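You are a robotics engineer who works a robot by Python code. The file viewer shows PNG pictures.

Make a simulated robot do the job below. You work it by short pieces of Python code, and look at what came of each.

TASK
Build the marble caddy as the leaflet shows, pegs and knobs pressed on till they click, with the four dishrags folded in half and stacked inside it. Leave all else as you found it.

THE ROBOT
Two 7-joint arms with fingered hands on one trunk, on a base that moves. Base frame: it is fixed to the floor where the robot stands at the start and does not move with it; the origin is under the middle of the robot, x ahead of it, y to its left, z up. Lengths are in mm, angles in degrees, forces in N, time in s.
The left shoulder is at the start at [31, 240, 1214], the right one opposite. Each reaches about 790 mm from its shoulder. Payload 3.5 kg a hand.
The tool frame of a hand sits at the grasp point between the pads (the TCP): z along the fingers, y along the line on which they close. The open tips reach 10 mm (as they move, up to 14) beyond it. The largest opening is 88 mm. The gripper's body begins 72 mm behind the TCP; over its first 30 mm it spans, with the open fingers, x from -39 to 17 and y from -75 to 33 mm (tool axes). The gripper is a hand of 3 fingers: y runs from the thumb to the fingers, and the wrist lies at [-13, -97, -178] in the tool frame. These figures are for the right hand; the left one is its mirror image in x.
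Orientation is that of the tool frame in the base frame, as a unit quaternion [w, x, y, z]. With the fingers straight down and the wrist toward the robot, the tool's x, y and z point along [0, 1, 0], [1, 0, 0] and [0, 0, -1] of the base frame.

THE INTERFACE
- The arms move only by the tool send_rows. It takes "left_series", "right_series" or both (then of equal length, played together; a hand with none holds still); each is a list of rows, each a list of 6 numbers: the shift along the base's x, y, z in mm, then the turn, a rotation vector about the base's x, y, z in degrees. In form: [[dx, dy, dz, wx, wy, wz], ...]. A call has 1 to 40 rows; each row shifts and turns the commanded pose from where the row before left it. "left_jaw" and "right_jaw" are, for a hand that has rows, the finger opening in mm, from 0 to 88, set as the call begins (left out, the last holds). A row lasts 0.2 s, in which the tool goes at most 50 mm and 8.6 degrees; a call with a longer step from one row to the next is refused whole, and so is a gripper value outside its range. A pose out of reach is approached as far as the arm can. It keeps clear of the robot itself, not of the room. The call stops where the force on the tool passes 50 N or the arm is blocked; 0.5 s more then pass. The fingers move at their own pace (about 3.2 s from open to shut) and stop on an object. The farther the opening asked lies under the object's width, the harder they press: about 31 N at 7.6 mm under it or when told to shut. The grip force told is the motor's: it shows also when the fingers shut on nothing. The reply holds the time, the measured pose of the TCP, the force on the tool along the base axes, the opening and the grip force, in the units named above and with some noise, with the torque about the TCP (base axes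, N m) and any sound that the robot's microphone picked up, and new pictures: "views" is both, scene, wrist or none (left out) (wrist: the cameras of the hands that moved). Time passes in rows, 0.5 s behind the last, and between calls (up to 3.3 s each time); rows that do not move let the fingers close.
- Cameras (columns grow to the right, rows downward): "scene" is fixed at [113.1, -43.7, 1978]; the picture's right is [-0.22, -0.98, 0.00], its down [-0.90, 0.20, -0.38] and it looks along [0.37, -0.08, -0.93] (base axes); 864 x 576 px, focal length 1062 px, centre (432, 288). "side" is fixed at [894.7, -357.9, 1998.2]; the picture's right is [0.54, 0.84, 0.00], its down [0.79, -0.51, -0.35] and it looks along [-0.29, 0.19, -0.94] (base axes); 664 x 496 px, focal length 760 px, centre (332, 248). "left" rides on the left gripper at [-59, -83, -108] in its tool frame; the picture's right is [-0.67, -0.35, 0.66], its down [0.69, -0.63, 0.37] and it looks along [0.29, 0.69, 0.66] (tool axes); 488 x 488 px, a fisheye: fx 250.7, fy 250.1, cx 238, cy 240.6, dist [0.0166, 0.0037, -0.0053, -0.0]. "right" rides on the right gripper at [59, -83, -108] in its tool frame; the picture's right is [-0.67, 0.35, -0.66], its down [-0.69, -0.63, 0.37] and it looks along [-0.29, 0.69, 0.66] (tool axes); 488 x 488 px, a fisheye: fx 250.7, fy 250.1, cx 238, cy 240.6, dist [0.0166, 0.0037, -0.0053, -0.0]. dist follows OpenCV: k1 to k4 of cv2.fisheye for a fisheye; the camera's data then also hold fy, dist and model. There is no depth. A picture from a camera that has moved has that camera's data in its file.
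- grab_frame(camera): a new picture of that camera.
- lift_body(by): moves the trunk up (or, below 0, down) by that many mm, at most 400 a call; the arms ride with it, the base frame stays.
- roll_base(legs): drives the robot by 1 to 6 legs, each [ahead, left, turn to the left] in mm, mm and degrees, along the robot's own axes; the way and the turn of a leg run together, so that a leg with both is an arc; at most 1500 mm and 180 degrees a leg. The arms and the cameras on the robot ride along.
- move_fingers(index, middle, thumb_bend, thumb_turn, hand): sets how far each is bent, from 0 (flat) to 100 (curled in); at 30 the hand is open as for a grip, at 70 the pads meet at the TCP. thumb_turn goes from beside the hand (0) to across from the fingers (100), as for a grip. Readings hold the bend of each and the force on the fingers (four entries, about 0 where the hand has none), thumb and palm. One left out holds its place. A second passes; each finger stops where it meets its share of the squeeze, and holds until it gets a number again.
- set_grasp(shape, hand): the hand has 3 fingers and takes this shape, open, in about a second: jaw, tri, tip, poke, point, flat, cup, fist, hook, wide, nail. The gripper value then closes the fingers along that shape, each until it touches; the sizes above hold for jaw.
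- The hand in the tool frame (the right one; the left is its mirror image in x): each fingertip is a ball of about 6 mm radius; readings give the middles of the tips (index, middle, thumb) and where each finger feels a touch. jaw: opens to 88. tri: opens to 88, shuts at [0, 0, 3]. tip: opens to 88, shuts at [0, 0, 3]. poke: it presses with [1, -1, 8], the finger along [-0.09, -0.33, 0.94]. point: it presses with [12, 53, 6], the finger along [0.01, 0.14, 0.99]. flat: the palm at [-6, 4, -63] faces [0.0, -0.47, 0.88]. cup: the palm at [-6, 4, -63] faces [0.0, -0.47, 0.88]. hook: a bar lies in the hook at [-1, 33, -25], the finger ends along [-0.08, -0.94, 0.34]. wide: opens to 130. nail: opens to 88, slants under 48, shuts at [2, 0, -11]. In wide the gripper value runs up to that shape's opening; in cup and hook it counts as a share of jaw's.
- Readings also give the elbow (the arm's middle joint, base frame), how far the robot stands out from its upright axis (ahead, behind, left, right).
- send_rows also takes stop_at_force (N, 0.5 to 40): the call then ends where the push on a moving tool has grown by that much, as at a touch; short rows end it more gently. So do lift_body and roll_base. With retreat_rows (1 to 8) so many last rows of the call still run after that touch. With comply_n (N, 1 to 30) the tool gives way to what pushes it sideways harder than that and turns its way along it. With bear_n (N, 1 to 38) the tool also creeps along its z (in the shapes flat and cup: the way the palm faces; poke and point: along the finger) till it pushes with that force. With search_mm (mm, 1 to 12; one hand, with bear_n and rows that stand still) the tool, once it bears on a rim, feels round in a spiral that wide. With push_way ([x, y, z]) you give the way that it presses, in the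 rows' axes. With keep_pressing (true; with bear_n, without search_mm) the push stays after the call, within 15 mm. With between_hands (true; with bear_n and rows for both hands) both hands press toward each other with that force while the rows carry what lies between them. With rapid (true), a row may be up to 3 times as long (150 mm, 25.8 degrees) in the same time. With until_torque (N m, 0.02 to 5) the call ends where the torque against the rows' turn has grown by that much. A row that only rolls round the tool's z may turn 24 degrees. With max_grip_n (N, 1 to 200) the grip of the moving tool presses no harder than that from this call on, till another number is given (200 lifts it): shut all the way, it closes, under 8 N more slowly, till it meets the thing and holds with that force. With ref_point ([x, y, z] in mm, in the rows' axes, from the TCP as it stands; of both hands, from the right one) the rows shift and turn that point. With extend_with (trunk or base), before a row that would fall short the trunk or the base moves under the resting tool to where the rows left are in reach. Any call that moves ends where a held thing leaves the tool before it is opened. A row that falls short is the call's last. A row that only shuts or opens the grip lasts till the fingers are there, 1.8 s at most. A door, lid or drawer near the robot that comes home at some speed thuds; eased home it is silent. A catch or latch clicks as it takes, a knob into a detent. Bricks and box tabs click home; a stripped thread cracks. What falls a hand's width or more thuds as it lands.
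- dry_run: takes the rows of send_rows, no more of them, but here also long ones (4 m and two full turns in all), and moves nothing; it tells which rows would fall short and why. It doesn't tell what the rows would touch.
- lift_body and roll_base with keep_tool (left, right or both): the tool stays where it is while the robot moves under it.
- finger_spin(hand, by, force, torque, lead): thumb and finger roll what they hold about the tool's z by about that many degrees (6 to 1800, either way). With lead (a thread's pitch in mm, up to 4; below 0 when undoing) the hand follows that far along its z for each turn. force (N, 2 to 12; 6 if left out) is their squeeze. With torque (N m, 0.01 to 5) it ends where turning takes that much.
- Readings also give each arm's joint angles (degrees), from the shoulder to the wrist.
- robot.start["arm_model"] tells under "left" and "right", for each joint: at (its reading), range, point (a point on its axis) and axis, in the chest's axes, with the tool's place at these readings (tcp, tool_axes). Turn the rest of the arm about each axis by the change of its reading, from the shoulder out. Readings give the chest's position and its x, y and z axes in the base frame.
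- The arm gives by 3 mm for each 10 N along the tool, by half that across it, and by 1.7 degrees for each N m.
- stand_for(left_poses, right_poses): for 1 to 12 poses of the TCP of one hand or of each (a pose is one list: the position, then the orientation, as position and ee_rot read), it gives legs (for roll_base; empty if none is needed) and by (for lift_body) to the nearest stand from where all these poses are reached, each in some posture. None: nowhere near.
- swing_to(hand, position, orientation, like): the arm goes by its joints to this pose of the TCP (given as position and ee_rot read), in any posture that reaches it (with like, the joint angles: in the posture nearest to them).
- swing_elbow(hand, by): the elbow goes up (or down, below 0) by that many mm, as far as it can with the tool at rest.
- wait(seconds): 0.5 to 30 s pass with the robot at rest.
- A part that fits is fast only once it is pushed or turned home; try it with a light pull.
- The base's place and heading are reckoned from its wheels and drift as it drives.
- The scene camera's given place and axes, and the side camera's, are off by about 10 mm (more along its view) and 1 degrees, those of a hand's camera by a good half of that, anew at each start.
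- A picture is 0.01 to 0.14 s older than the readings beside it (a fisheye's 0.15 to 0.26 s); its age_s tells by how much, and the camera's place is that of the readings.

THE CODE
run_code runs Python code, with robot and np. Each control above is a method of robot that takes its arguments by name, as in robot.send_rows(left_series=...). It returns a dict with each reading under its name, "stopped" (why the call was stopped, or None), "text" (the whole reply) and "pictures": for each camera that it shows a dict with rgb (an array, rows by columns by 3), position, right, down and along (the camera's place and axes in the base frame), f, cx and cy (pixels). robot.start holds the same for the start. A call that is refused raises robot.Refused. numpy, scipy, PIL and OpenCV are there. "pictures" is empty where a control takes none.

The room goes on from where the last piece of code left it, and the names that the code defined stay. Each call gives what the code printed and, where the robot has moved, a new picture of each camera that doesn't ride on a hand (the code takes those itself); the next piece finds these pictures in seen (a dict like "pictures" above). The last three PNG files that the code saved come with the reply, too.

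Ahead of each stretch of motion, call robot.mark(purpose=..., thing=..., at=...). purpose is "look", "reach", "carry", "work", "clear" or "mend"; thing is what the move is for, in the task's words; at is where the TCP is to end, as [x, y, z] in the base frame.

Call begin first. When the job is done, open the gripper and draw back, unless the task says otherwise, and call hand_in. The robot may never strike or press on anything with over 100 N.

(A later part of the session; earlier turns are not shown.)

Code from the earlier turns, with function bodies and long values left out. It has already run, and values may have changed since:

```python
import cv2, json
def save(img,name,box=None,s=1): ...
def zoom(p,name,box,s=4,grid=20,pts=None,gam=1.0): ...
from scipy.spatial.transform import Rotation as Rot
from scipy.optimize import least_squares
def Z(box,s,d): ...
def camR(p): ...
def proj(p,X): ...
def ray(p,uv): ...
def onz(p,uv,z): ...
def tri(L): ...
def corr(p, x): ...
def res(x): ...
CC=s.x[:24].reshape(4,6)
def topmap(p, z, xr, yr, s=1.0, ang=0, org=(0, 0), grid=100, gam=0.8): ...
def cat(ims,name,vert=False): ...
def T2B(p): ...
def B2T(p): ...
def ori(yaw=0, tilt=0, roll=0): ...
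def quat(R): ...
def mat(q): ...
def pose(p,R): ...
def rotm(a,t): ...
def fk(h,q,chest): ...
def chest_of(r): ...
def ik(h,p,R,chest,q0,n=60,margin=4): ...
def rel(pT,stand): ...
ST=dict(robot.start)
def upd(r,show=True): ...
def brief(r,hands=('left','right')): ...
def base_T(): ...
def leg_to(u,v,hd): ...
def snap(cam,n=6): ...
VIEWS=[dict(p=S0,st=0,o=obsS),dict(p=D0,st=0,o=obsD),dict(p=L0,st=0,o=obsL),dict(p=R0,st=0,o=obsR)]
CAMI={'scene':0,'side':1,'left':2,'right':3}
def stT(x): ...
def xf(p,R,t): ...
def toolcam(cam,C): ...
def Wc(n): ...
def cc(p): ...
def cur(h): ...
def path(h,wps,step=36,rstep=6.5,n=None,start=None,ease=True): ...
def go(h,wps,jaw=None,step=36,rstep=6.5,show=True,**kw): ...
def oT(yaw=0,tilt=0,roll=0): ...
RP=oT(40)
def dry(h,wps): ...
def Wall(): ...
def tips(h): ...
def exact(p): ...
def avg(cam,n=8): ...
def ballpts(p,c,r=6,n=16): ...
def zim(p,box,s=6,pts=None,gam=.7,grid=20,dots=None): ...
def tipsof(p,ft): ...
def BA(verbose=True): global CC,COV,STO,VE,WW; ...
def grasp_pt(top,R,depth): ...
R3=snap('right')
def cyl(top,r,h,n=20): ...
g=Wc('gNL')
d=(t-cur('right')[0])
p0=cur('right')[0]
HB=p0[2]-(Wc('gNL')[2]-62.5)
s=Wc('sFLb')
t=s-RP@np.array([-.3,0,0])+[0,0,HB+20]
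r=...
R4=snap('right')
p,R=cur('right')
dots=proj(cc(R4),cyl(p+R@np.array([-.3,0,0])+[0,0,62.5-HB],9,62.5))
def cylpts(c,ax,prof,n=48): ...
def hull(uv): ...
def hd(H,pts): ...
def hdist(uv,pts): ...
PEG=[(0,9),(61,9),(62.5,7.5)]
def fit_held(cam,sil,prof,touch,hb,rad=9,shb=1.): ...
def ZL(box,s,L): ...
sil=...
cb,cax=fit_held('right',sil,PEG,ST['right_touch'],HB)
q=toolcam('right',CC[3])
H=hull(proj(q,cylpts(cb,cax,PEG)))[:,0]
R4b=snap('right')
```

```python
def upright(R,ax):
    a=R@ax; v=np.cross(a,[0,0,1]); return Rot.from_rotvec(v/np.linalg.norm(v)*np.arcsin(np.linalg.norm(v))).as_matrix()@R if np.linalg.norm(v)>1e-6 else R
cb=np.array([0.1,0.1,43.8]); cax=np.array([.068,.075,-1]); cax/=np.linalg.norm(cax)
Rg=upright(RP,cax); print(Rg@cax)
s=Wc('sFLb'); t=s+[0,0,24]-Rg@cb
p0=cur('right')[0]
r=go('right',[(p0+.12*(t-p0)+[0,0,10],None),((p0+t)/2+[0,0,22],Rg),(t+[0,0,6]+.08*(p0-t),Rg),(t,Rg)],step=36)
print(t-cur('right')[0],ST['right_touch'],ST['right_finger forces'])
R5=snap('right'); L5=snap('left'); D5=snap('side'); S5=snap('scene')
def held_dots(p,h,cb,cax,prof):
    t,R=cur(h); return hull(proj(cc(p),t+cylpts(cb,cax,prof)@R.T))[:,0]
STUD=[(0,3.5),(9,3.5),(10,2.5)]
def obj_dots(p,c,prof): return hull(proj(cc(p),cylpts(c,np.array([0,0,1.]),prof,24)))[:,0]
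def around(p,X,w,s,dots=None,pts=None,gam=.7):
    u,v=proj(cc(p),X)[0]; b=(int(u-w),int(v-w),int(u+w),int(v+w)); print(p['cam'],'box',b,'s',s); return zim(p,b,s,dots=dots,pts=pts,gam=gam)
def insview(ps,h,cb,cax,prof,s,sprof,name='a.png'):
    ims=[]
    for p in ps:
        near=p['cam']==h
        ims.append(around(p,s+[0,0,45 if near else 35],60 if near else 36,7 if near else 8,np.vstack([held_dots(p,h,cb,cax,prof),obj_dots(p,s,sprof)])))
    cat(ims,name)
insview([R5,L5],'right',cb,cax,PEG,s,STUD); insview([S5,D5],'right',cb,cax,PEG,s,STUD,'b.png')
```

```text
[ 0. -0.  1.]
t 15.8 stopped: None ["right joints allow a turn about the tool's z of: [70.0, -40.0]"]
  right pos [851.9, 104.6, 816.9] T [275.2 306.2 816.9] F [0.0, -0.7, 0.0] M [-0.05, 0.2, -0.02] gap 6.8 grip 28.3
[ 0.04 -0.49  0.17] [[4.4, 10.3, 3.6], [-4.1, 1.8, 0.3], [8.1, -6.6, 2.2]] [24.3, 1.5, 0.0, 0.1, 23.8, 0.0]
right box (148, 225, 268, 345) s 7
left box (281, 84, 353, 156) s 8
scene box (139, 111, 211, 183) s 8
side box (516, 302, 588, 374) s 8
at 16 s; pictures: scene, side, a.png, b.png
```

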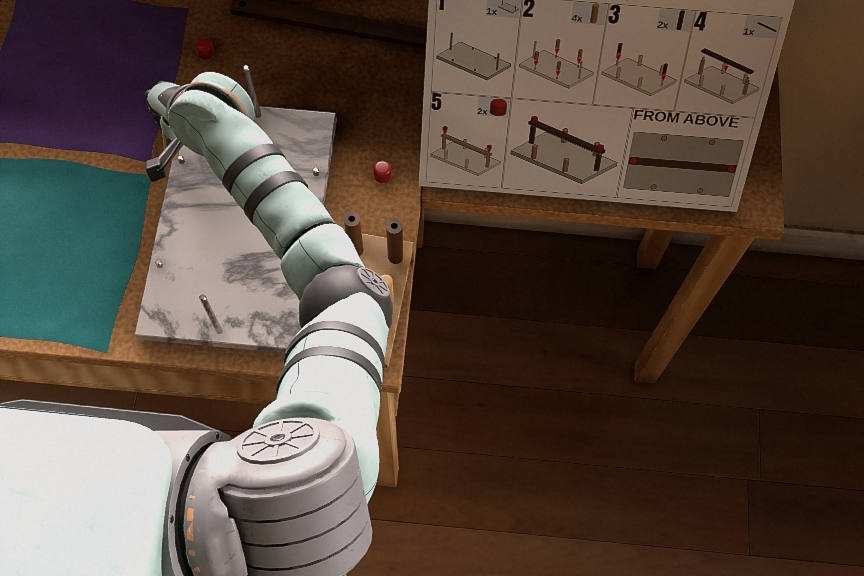

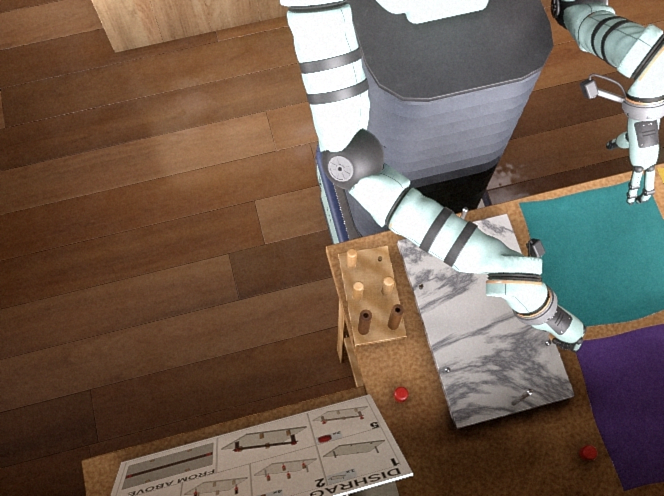

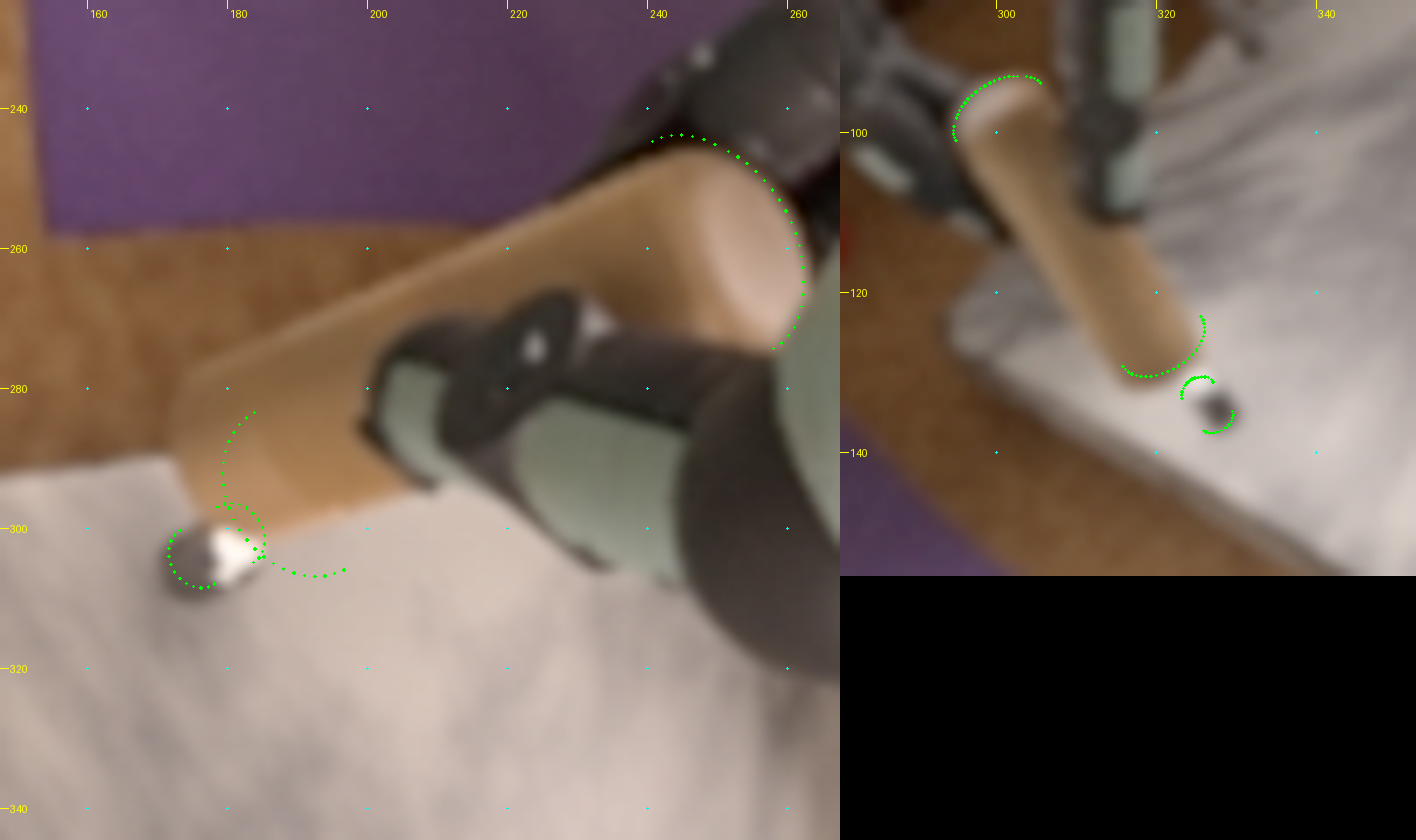

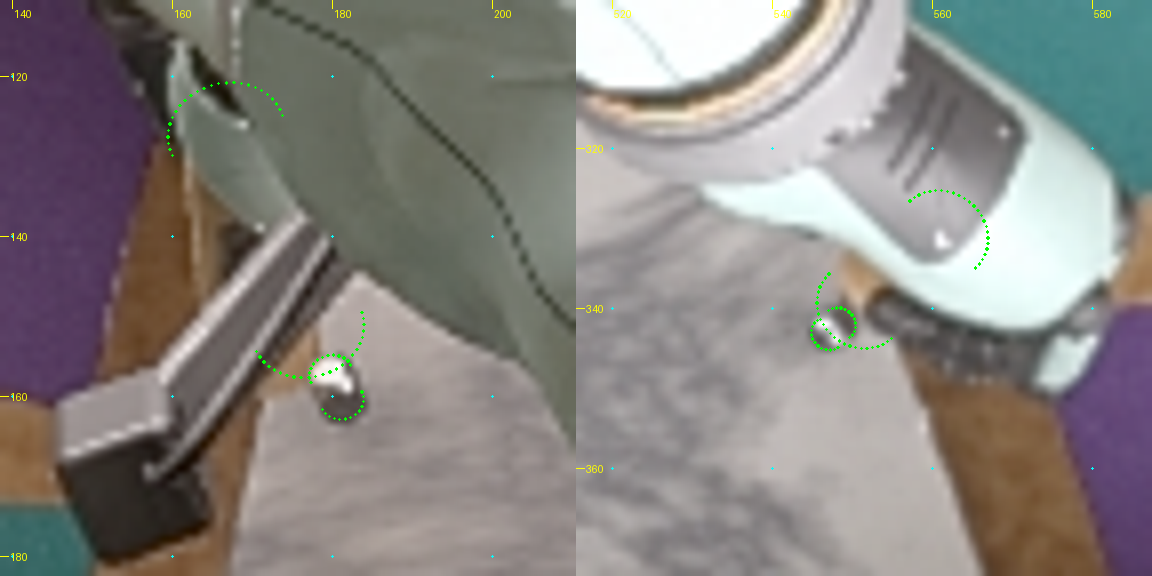

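```python
R5b=snap('right'); L5b=snap('left')
print(np.abs(R5b['rgb'].astype(int)-R5['rgb'])[230:320,160:280].mean(), ST['right_fingertips'])
cat([zim(R5b,(160,230,280,320),8),zim(L5b,(285,85,345,145),12)],'a.png')
```

```text
1.4203086419753086 [[4.5, 13.2, 3.3], [-8.7, 2.8, 0.3], [9.5, -10.0, 1.3]]
at 16 s; pictures: a.png
```

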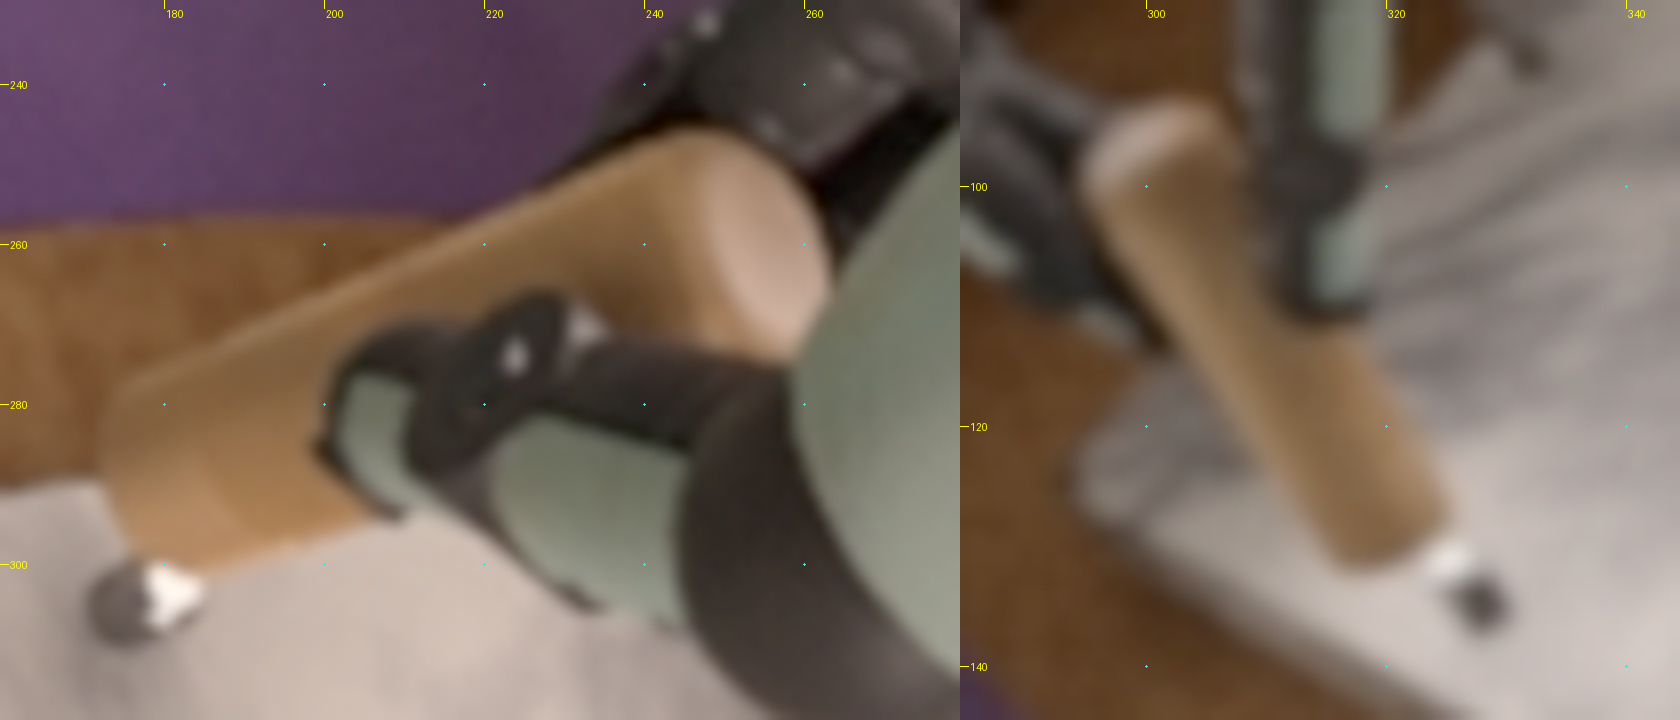

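```python
def fit_held2(h,views,prof,touch,hb,rad=9,shb=1.,x0=None):
    t,R=cur(h)
    def un(x):
        ax=np.array([x[3],x[4],-1]); ax/=np.linalg.norm(ax); return x[:3],ax
    def res(x):
        c,ax=un(x); P=cylpts(c,ax,prof); r=[[(c[2]-hb)/shb]]
        for p,sil in views:
            r.append(hdist(proj(toolcam(h,CC[CAMI[h]]),P) if p['cam']==h else proj(cc(p),t+P@R.T),sil)/(.6 if p['cam']==h else .8))
        for tt in touch:
            d=np.array(tt)-c; r.append([(np.linalg.norm(d-ax*(d@ax))-rad)/.6])
        return np.concatenate(r)
    s=least_squares(res,x0 if x0 is not None else [0,0,hb,0,0],x_scale=[1,1,1,.02,.02]); c,ax=un(s.x)
    print('bottom',c,'axis',ax.round(3).tolist(),'tilt',np.degrees(np.arccos(-ax[2])).round(1),'res',s.fun.round(1))
    return c,ax
silR=ZL((160,230),8,[(130,380),(300,298),(450,226),(600,157),(700,127),(760,142),(805,190),(832,265),(100,430),(102,490),(135,555),(230,573),(370,522)])
silL=ZL((285,85),12,[(122,175),(150,125),(220,97),(160,250),(240,365),(340,515),(385,572),(440,565),(492,510),(460,440),(415,350)])
cb,cax=fit_held2('right',[(R5b,silR),(L5b,silL)],PEG,ST['right_touch'],44)
fit_held2('right',[(R5b,silR)],PEG,ST['right_touch'],44)
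sb=ZL((160,230),8,[(128,606)])[0]
print('stud from close view',onz(cc(R5b),sb,Wc('sFLb')[2])-Wc('sFLb'))
zoom(R5b,'a.png',(0,0,488,488),3,pts=proj(cc(R5b),Wall()),gam=.7,grid=40)
```

```text
bottom [ 8.64 -1.46 42.12] axis [-0.073, 0.087, -0.994] tilt 6.5 res [-1.9  0.5  0.8  1.2  1.  -1.7  0.3  0.4  0.4 -0.3 -0.5  0.7  0.4 -0.2 -0.1  0.1 -0.2  0.5 -0.  -0.4 -0.7 -0.6 -0.5  0.2  1.  -0.9  1.1 -0.1]
bottom [ 8.65 -1.39 42.22] axis [-0.074, 0.087, -0.993] tilt 6.6 res [-1.8  0.4  0.8  1.1  1.  -1.6  0.3  0.5  0.5 -0.4 -0.5  0.7  0.6 -0.1 -1.   1.1  0. ]
stud from close view [-0.71 -0.66  0.  ]
at 16 s; pictures: a.png
```

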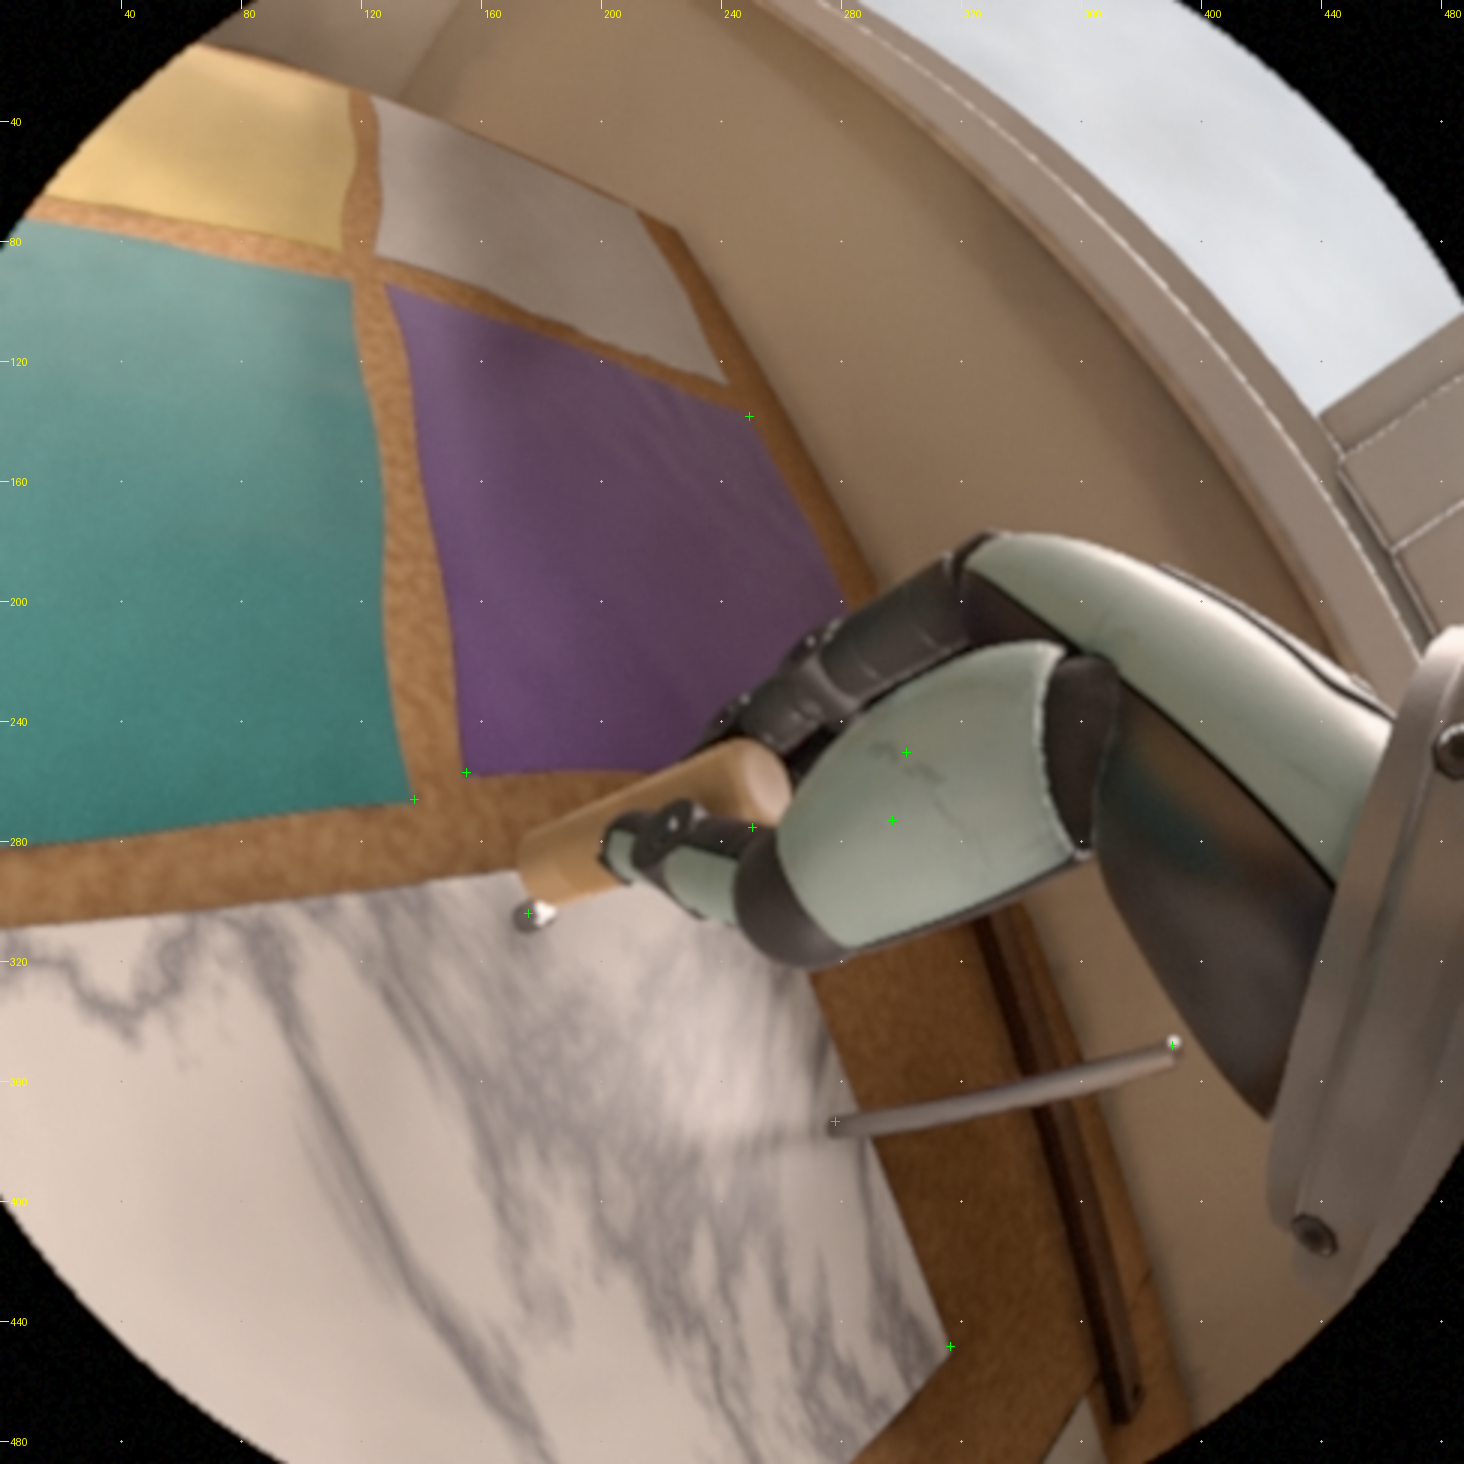

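```python
o=Z((0,0),3,dict(cTFR=(414,801),cPNR=(466,776),cPFL=(752,416),rFb=(836,1127),rFt=(1174,1049),pFR=(951,1352))); o['sFLb']=sb
VIEWS.append(dict(p=R5b,st=1,o=o)); BA(False)
cb,cax=fit_held2('right',[(R5b,silR),(L5b,silL)],PEG,ST['right_touch'],44)
s=onz(cc(R5b),sb,Wc('sFLb')[2]); print(s,Wc('sFLb'))
Rg=upright(cur('right')[1],cax)
t=s+[0,0,14]-Rg@cb
r=go('right',[(t,Rg)],step=8,rstep=4); print(t-cur('right')[0])
R6=snap('right'); L6=snap('left')
insview([R6,L6],'right',cb,cax,PEG,s,STUD)
```

```text
bottom [ 8.66 -1.37 42.05] axis [-0.072, 0.084, -0.994] tilt 6.4 res [-2.   0.5  0.8  1.2  1.  -1.6  0.3  0.4  0.4 -0.3 -0.5  0.6  0.4 -0.3 -0.2  0.1 -0.2  0.4 -0.2 -0.5 -0.8 -0.6 -0.4  0.3  1.1 -0.9  1.2 -0.2]
[853.19 107.63 749.74] [853.57 108.01 749.74]
t 17.2 stopped: None ["right joints allow a turn about the tool's z of: [60.0, -50.0]"]
  right pos [854.2, 101.4, 806.9] T [278.4 303.9 806.9] F [0.4, -0.5, -1.1] M [-0.14, 0.13, -0.04] gap 7.1 grip 21.7
[-0.93  0.21 -0.63]
right box (151, 216, 271, 336) s 7
left box (282, 84, 354, 156) s 8
at 17 s; pictures: scene, side, a.png
```

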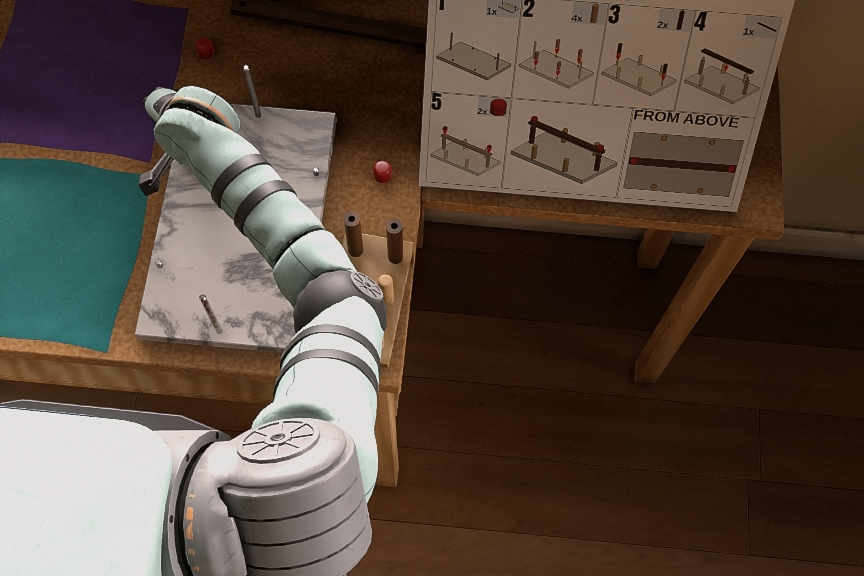

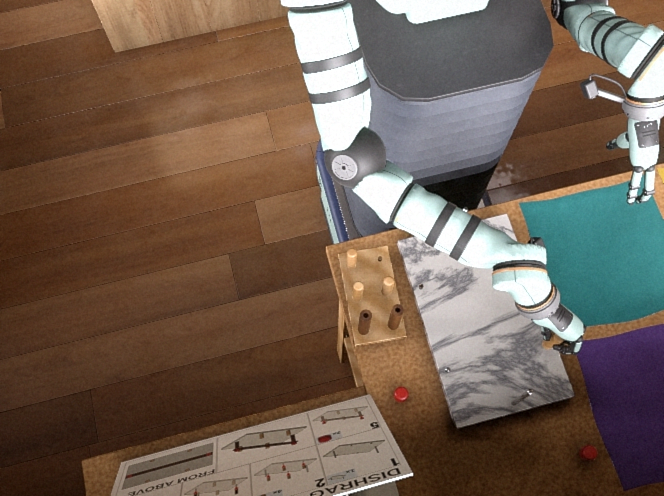

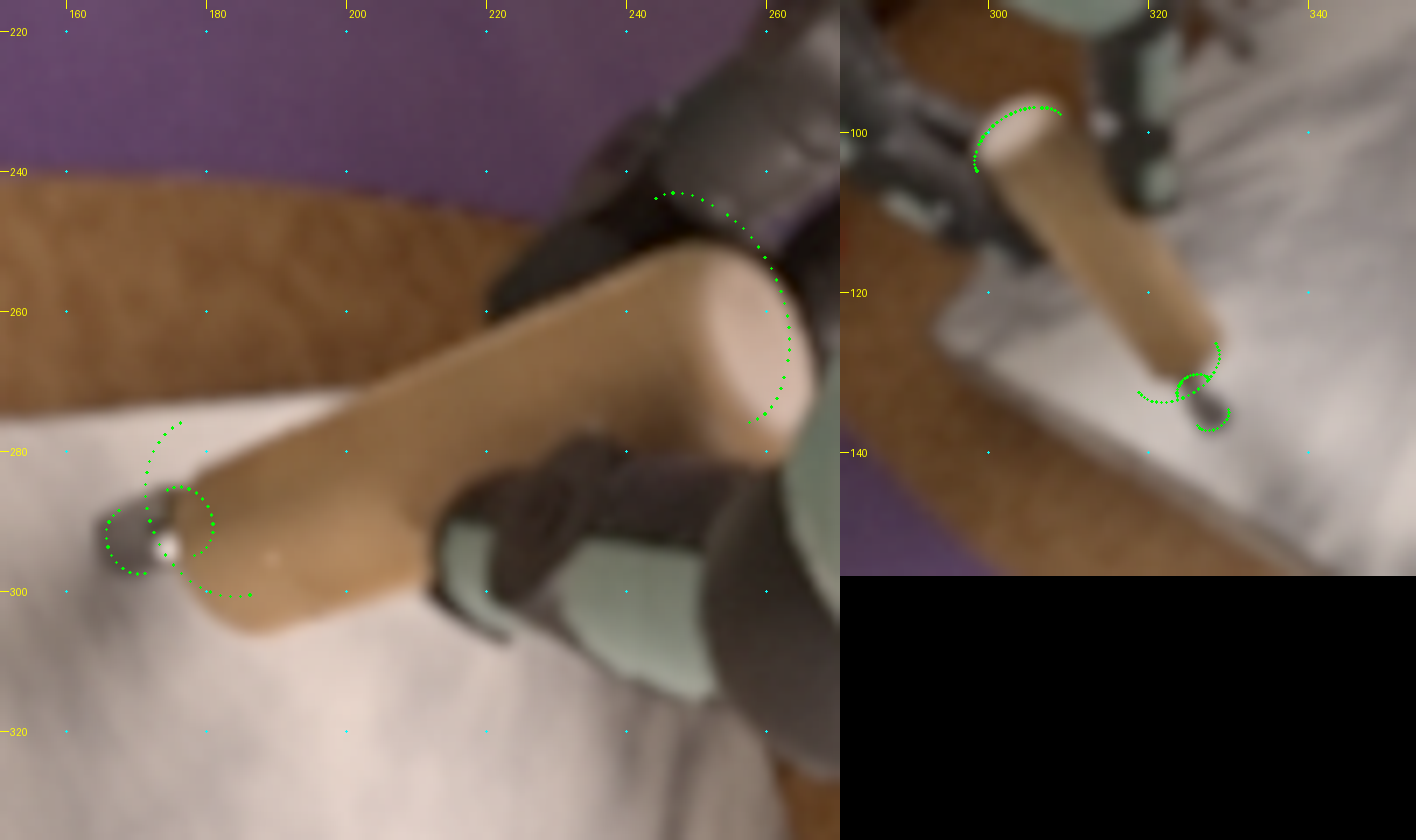

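```python
print(ST['right_touch'],ST['right_finger forces'],ST['right_fingertips'],ST['right_bend'])
r=upd(robot.send_rows(right_series=[[0]*6]*3,max_grip_n=14),False); brief(r,('right',))
print(ST['right_touch'],ST['right_finger forces'],ST['right_fingertips'],ST['right_bend'])
R6=snap('right'); L6=snap('left')
cat([zim(R6,(160,230,280,320),8),zim(L6,(285,85,345,145),12)],'a.png')
```

```text
[[4.7, 8.4, 3.2], [-6.1, 6.2, 3.2], [-1.6, -8.3, 1.8]] [18.7, 8.7, 0.0, 0.1, 18.8, 0.0] [[7.4, 10.7, 3.9], [-9.9, 8.3, 2.0], [-3.1, -12.1, 1.6]] [65.0, 68.0, 64.0, 100.0]
t 19.0 stopped: None ["right joints allow a turn about the tool's z of: [60.0, -50.0]"]
  right pos [853.1, 100.8, 806.6] T [277.5 303.  806.6] F [0.7, -1.2, -1.0] M [0.23, 0.1, -0.08] gap 8.2 grip 13.5
[[2.6, 6.9, 4.3], [-6.2, 5.4, 2.3], [-0.2, -10.3, 2.9]] [10.4, 1.4, 0.0, 0.0, 11.2, 0.0] [[4.0, 10.0, 4.4], [-8.4, 8.7, 3.9], [0.0, -14.2, 2.9]] [66.0, 67.0, 64.0, 100.0]
at 19 s; pictures: scene, side, a.png
```

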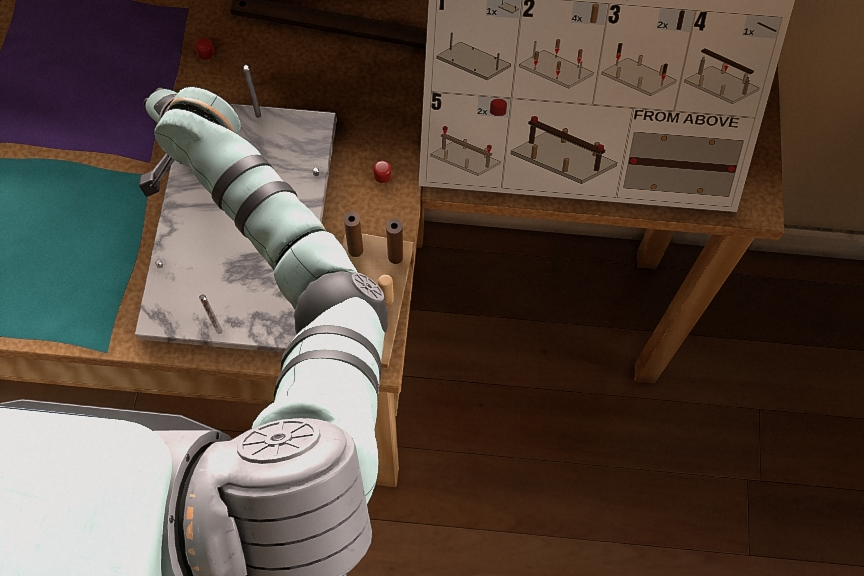

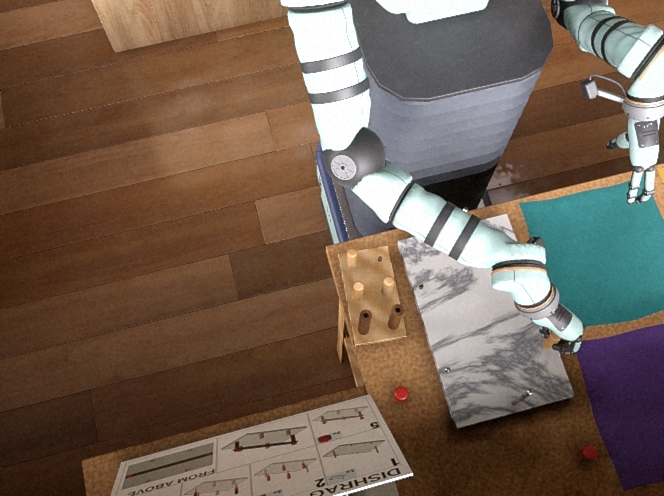

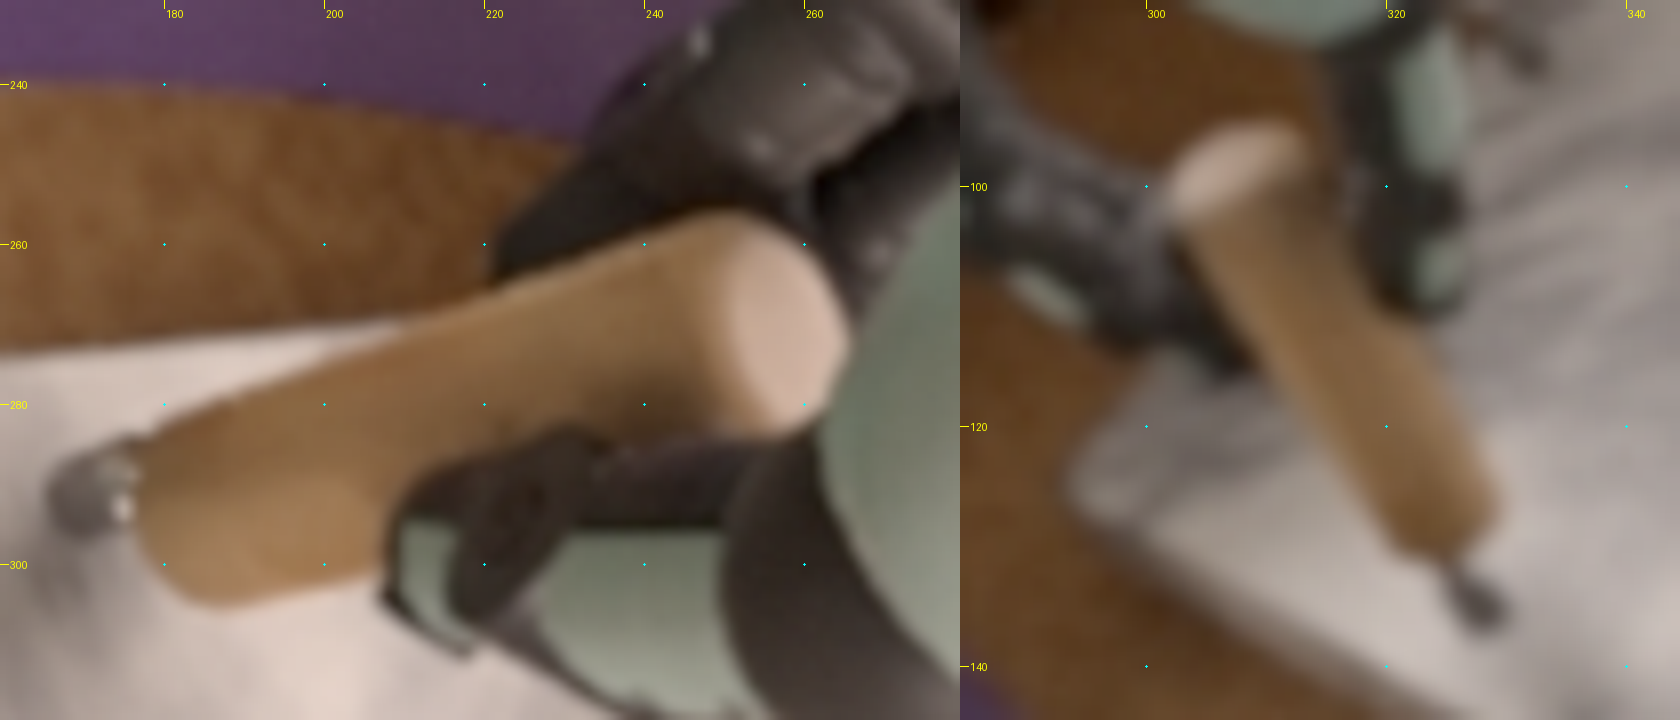

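```python
silR=ZL((160,230),8,[(160,427),(260,385),(400,328),(560,272),(660,228),(725,210),(780,232),(820,275),(850,345),(133,500),(150,565),(190,603),(240,606),(370,578)])
silL=ZL((285,85),12,[(208,195),(235,145),(300,120),(345,135),(240,280),(310,390),(400,510),(440,555),(520,545),(542,505),(510,430),(465,350)])
cb,cax=fit_held2('right',[(R6,silR),(L6,silL)],PEG,ST['right_touch'],42,shb=2)
print('stud',onz(cc(R6),ZL((160,230),8,[(86,498)])[0],s[2])-s)
Rg=upright(cur('right')[1],cax)
t=s+[0,0,13]-Rg@cb; print(t-cur('right')[0])
r=go('right',[(t,Rg)],step=6,rstep=4); print(t-cur('right')[0]); print(ST['right_touch'],ST['right_finger forces'])
R6=snap('right'); L6=snap('left')
insview([R6,L6],'right',cb,cax,PEG,s,STUD)
```

```text
bottom [ 3.96 -0.97 42.82] axis [-0.067, 0.005, -0.998] tilt 3.8 res [ 0.4 -0.3 -0.7  0.2 -0.6  0.7  0.  -0.2 -0.4  0.3 -0.2  0.4  0.3 -1.1 -0.6  0.6  0.3 -0.1 -0.4  1.9  1.5 -0.1 -0.7 -0.  -0.5 -0.2 -0.3 -2.   1.1  1.1]
stud [-0.4  -0.25  0.  ]
[ 1.22  6.1  -0.87]
t 20.1 stopped: None ["right joints allow a turn about the tool's z of: [60.0, -40.0]"]
  right pos [854.5, 107.2, 805.4] T [276.8 309.5 805.4] F [-0.5, -1.6, -0.8] M [0.09, 0.07, -0.02] gap 8.2 grip 13.8
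[-0.18 -0.3   0.33]
[[5.7, 6.7, 4.6], [-5.2, 5.5, 3.1], [-0.1, -8.2, 3.2]] [10.1, 1.2, 0.1, 0.0, 11.5, 0.0]
right box (157, 223, 277, 343) s 7
left box (282, 84, 354, 156) s 8
at 20 s; pictures: scene, side, a.png
```

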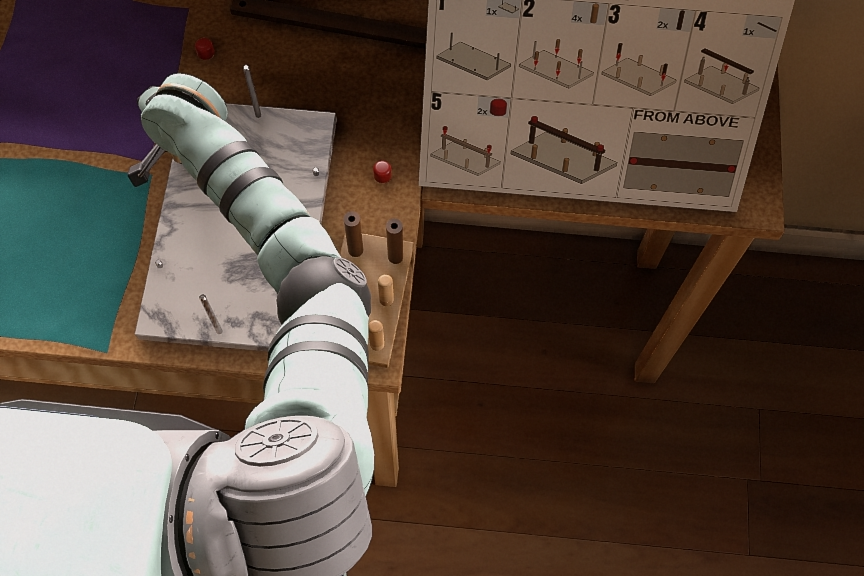

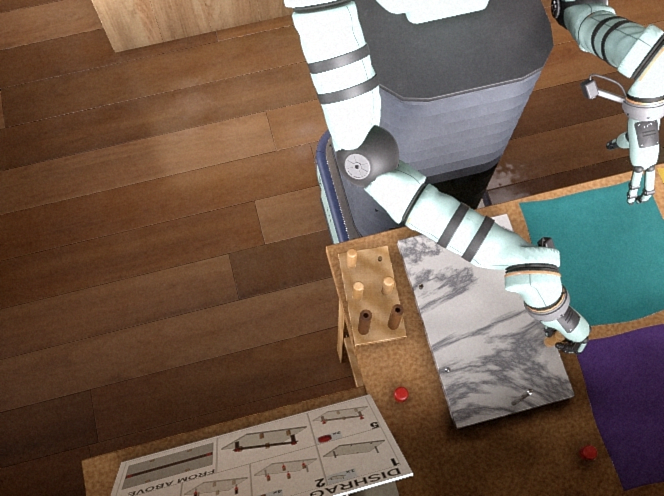

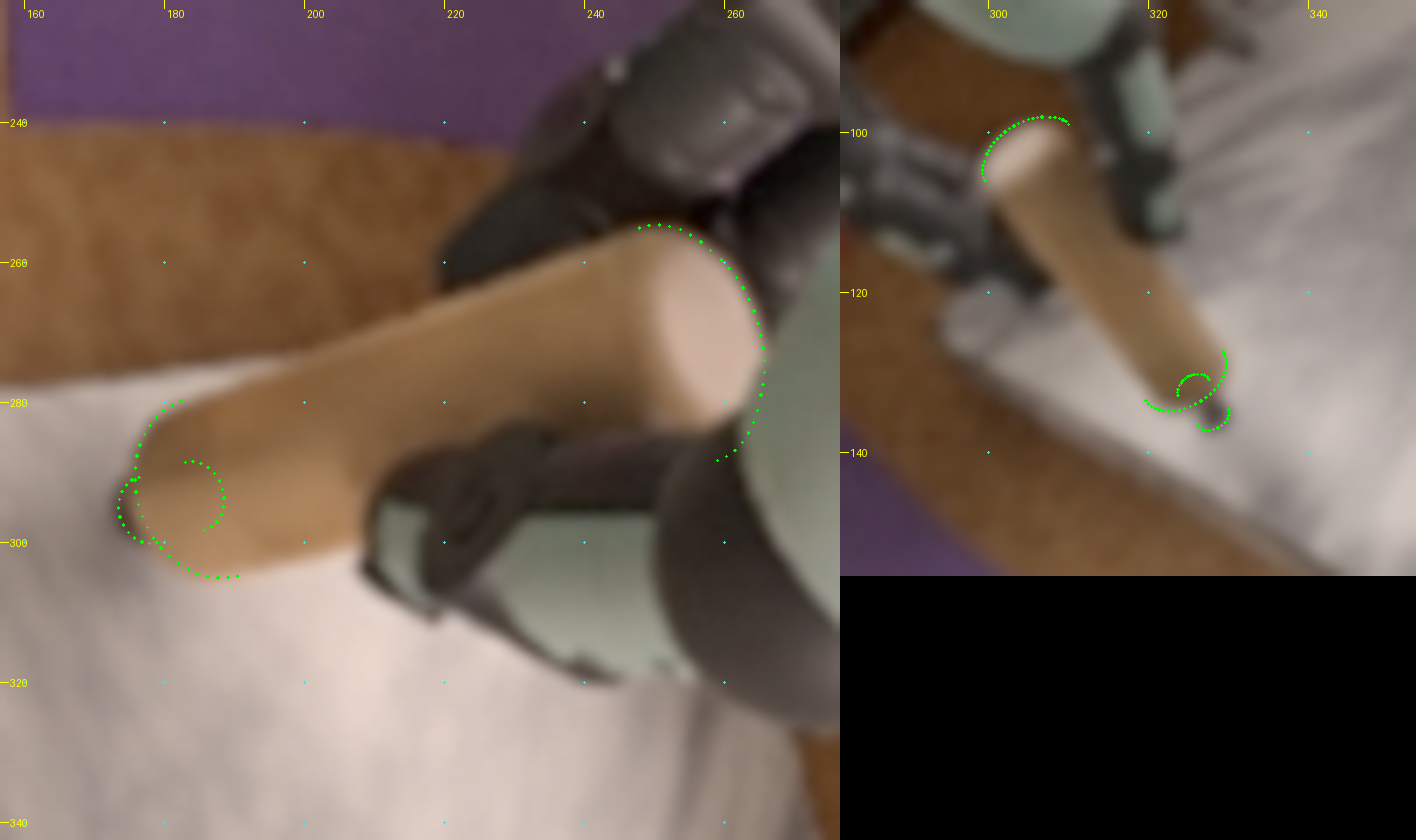

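```python
robot.mark(purpose='work',thing='peg',at=(t-[0,0,13]).tolist())
r=upd(robot.send_rows(right_series=[[0]*6]*3,bear_n=16,search_mm=4,push_way=[0,0,-1]),False); brief(r,('right',)); print(ST['right_touch'],ST['right_finger forces'])
print(cur('right')[0]-t)
R7=snap('right'); L7=snap('left')
def seatview(ps,s,prof,name='a.png'):
    cat([around(p,s+[0,0,prof[-1][0]*.6],60 if p['cam']==ps[0]['cam'] else 36,7 if p['cam']==ps[0]['cam'] else 10,obj_dots(p,s,prof)) for p in ps],name)
seatview([R7,L7],s,PEG)
```

```text
t 24.9 stopped: stopped in row 3 (right hand): it sank and bears again, or is held from two sides; the commanded pose is now the measured one ["right joints allow a turn about the tool's z of: [60.0, -30.0]", 'the right tool went since the first touch: [0.4, 0.8, -9.4]', 'heard: snap', 'stopped in row 3 (right hand): it sank and bears again, or is held from two sides; the commanded pose is now the measured one']
  right pos [855.3, 107.9, 789.7] T [277.4 310.4 789.7] F [-1.7, -1.3, 2.1] M [-0.03, 0.29, -0.09] gap 9.9 grip 13.8
[[5.1, 6.9, 3.4], [-5.5, 5.1, 2.0], [1.3, -9.4, 2.0]] [11.6, 1.0, 0.0, 0.1, 14.0, 0.0]
[  0.98   1.   -16.03]
right box (166, 222, 286, 342) s 7
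left box (281, 83, 353, 155) s 10
at 25 s; pictures: scene, side, a.png
```

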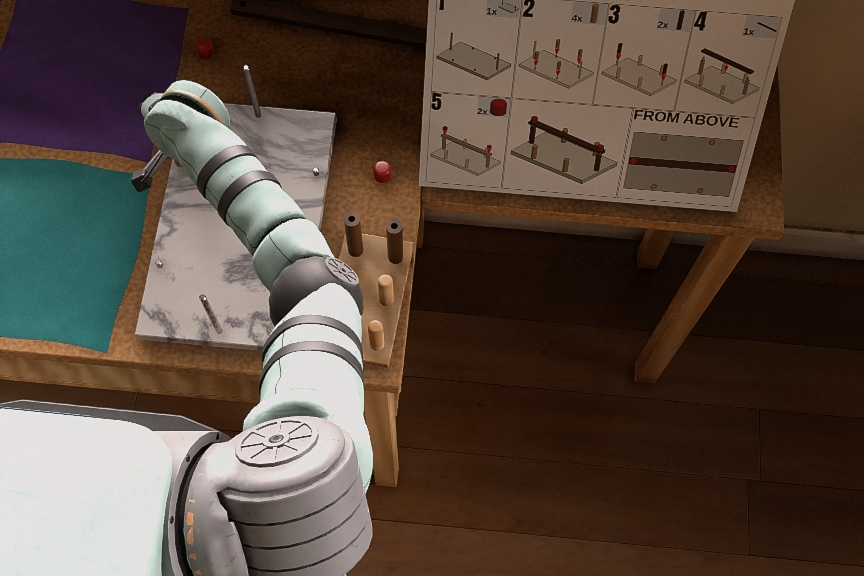

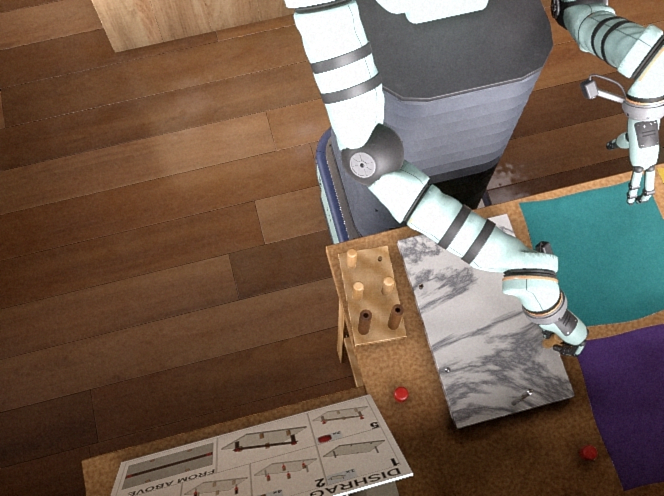

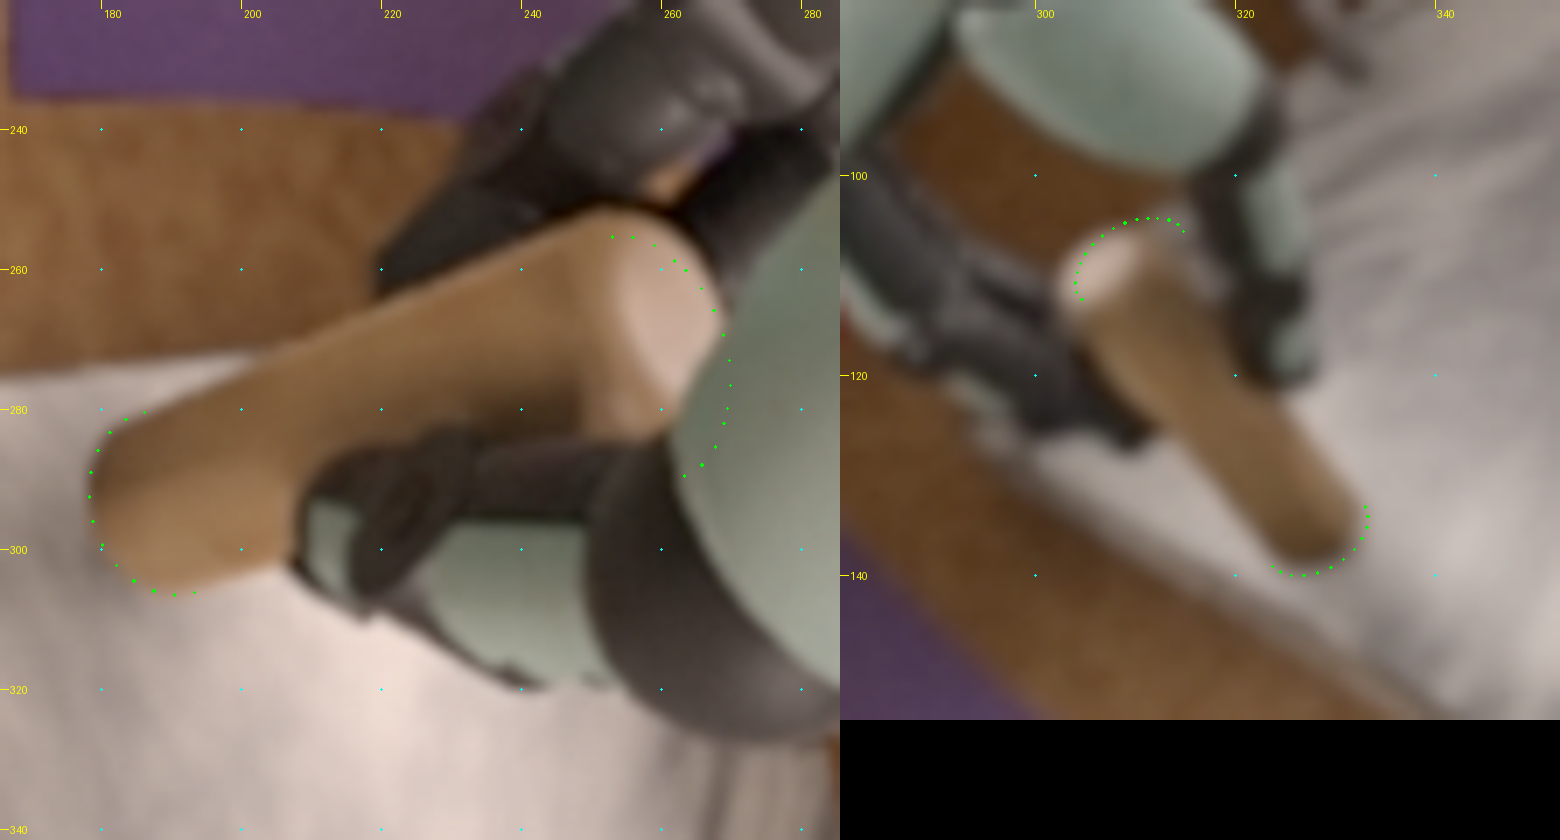

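```python
r=upd(robot.send_rows(right_series=[[0,0,1.3,0,0,0]]*2+[[0]*6]*2,stop_at_force=8),False); brief(r,('right',)); print(r.get('right_mean force'),ST['right_touch'],ST['right_finger forces'])
R7=snap('right'); L7=snap('left'); seatview([R7,L7],s,PEG)
```

```text
t 25.9 stopped: None ["right joints allow a turn about the tool's z of: [60.0, -30.0]"]
  right pos [855.2, 107.7, 790.5] T [277.3 310.2 790.5] F [-0.7, -1.3, -3.4] M [-0.03, 0.25, -0.08] gap 9.9 grip 14.4
[-0.95, -1.23, -2.86] [[5.0, 7.0, 3.2], [-4.8, 4.4, 2.3], [1.5, -9.8, 3.9]] [11.2, 1.2, 0.0, 0.0, 12.8, 0.0]
right box (165, 221, 285, 341) s 7
left box (281, 83, 353, 155) s 10
at 26 s; pictures: scene, side, a.png
```

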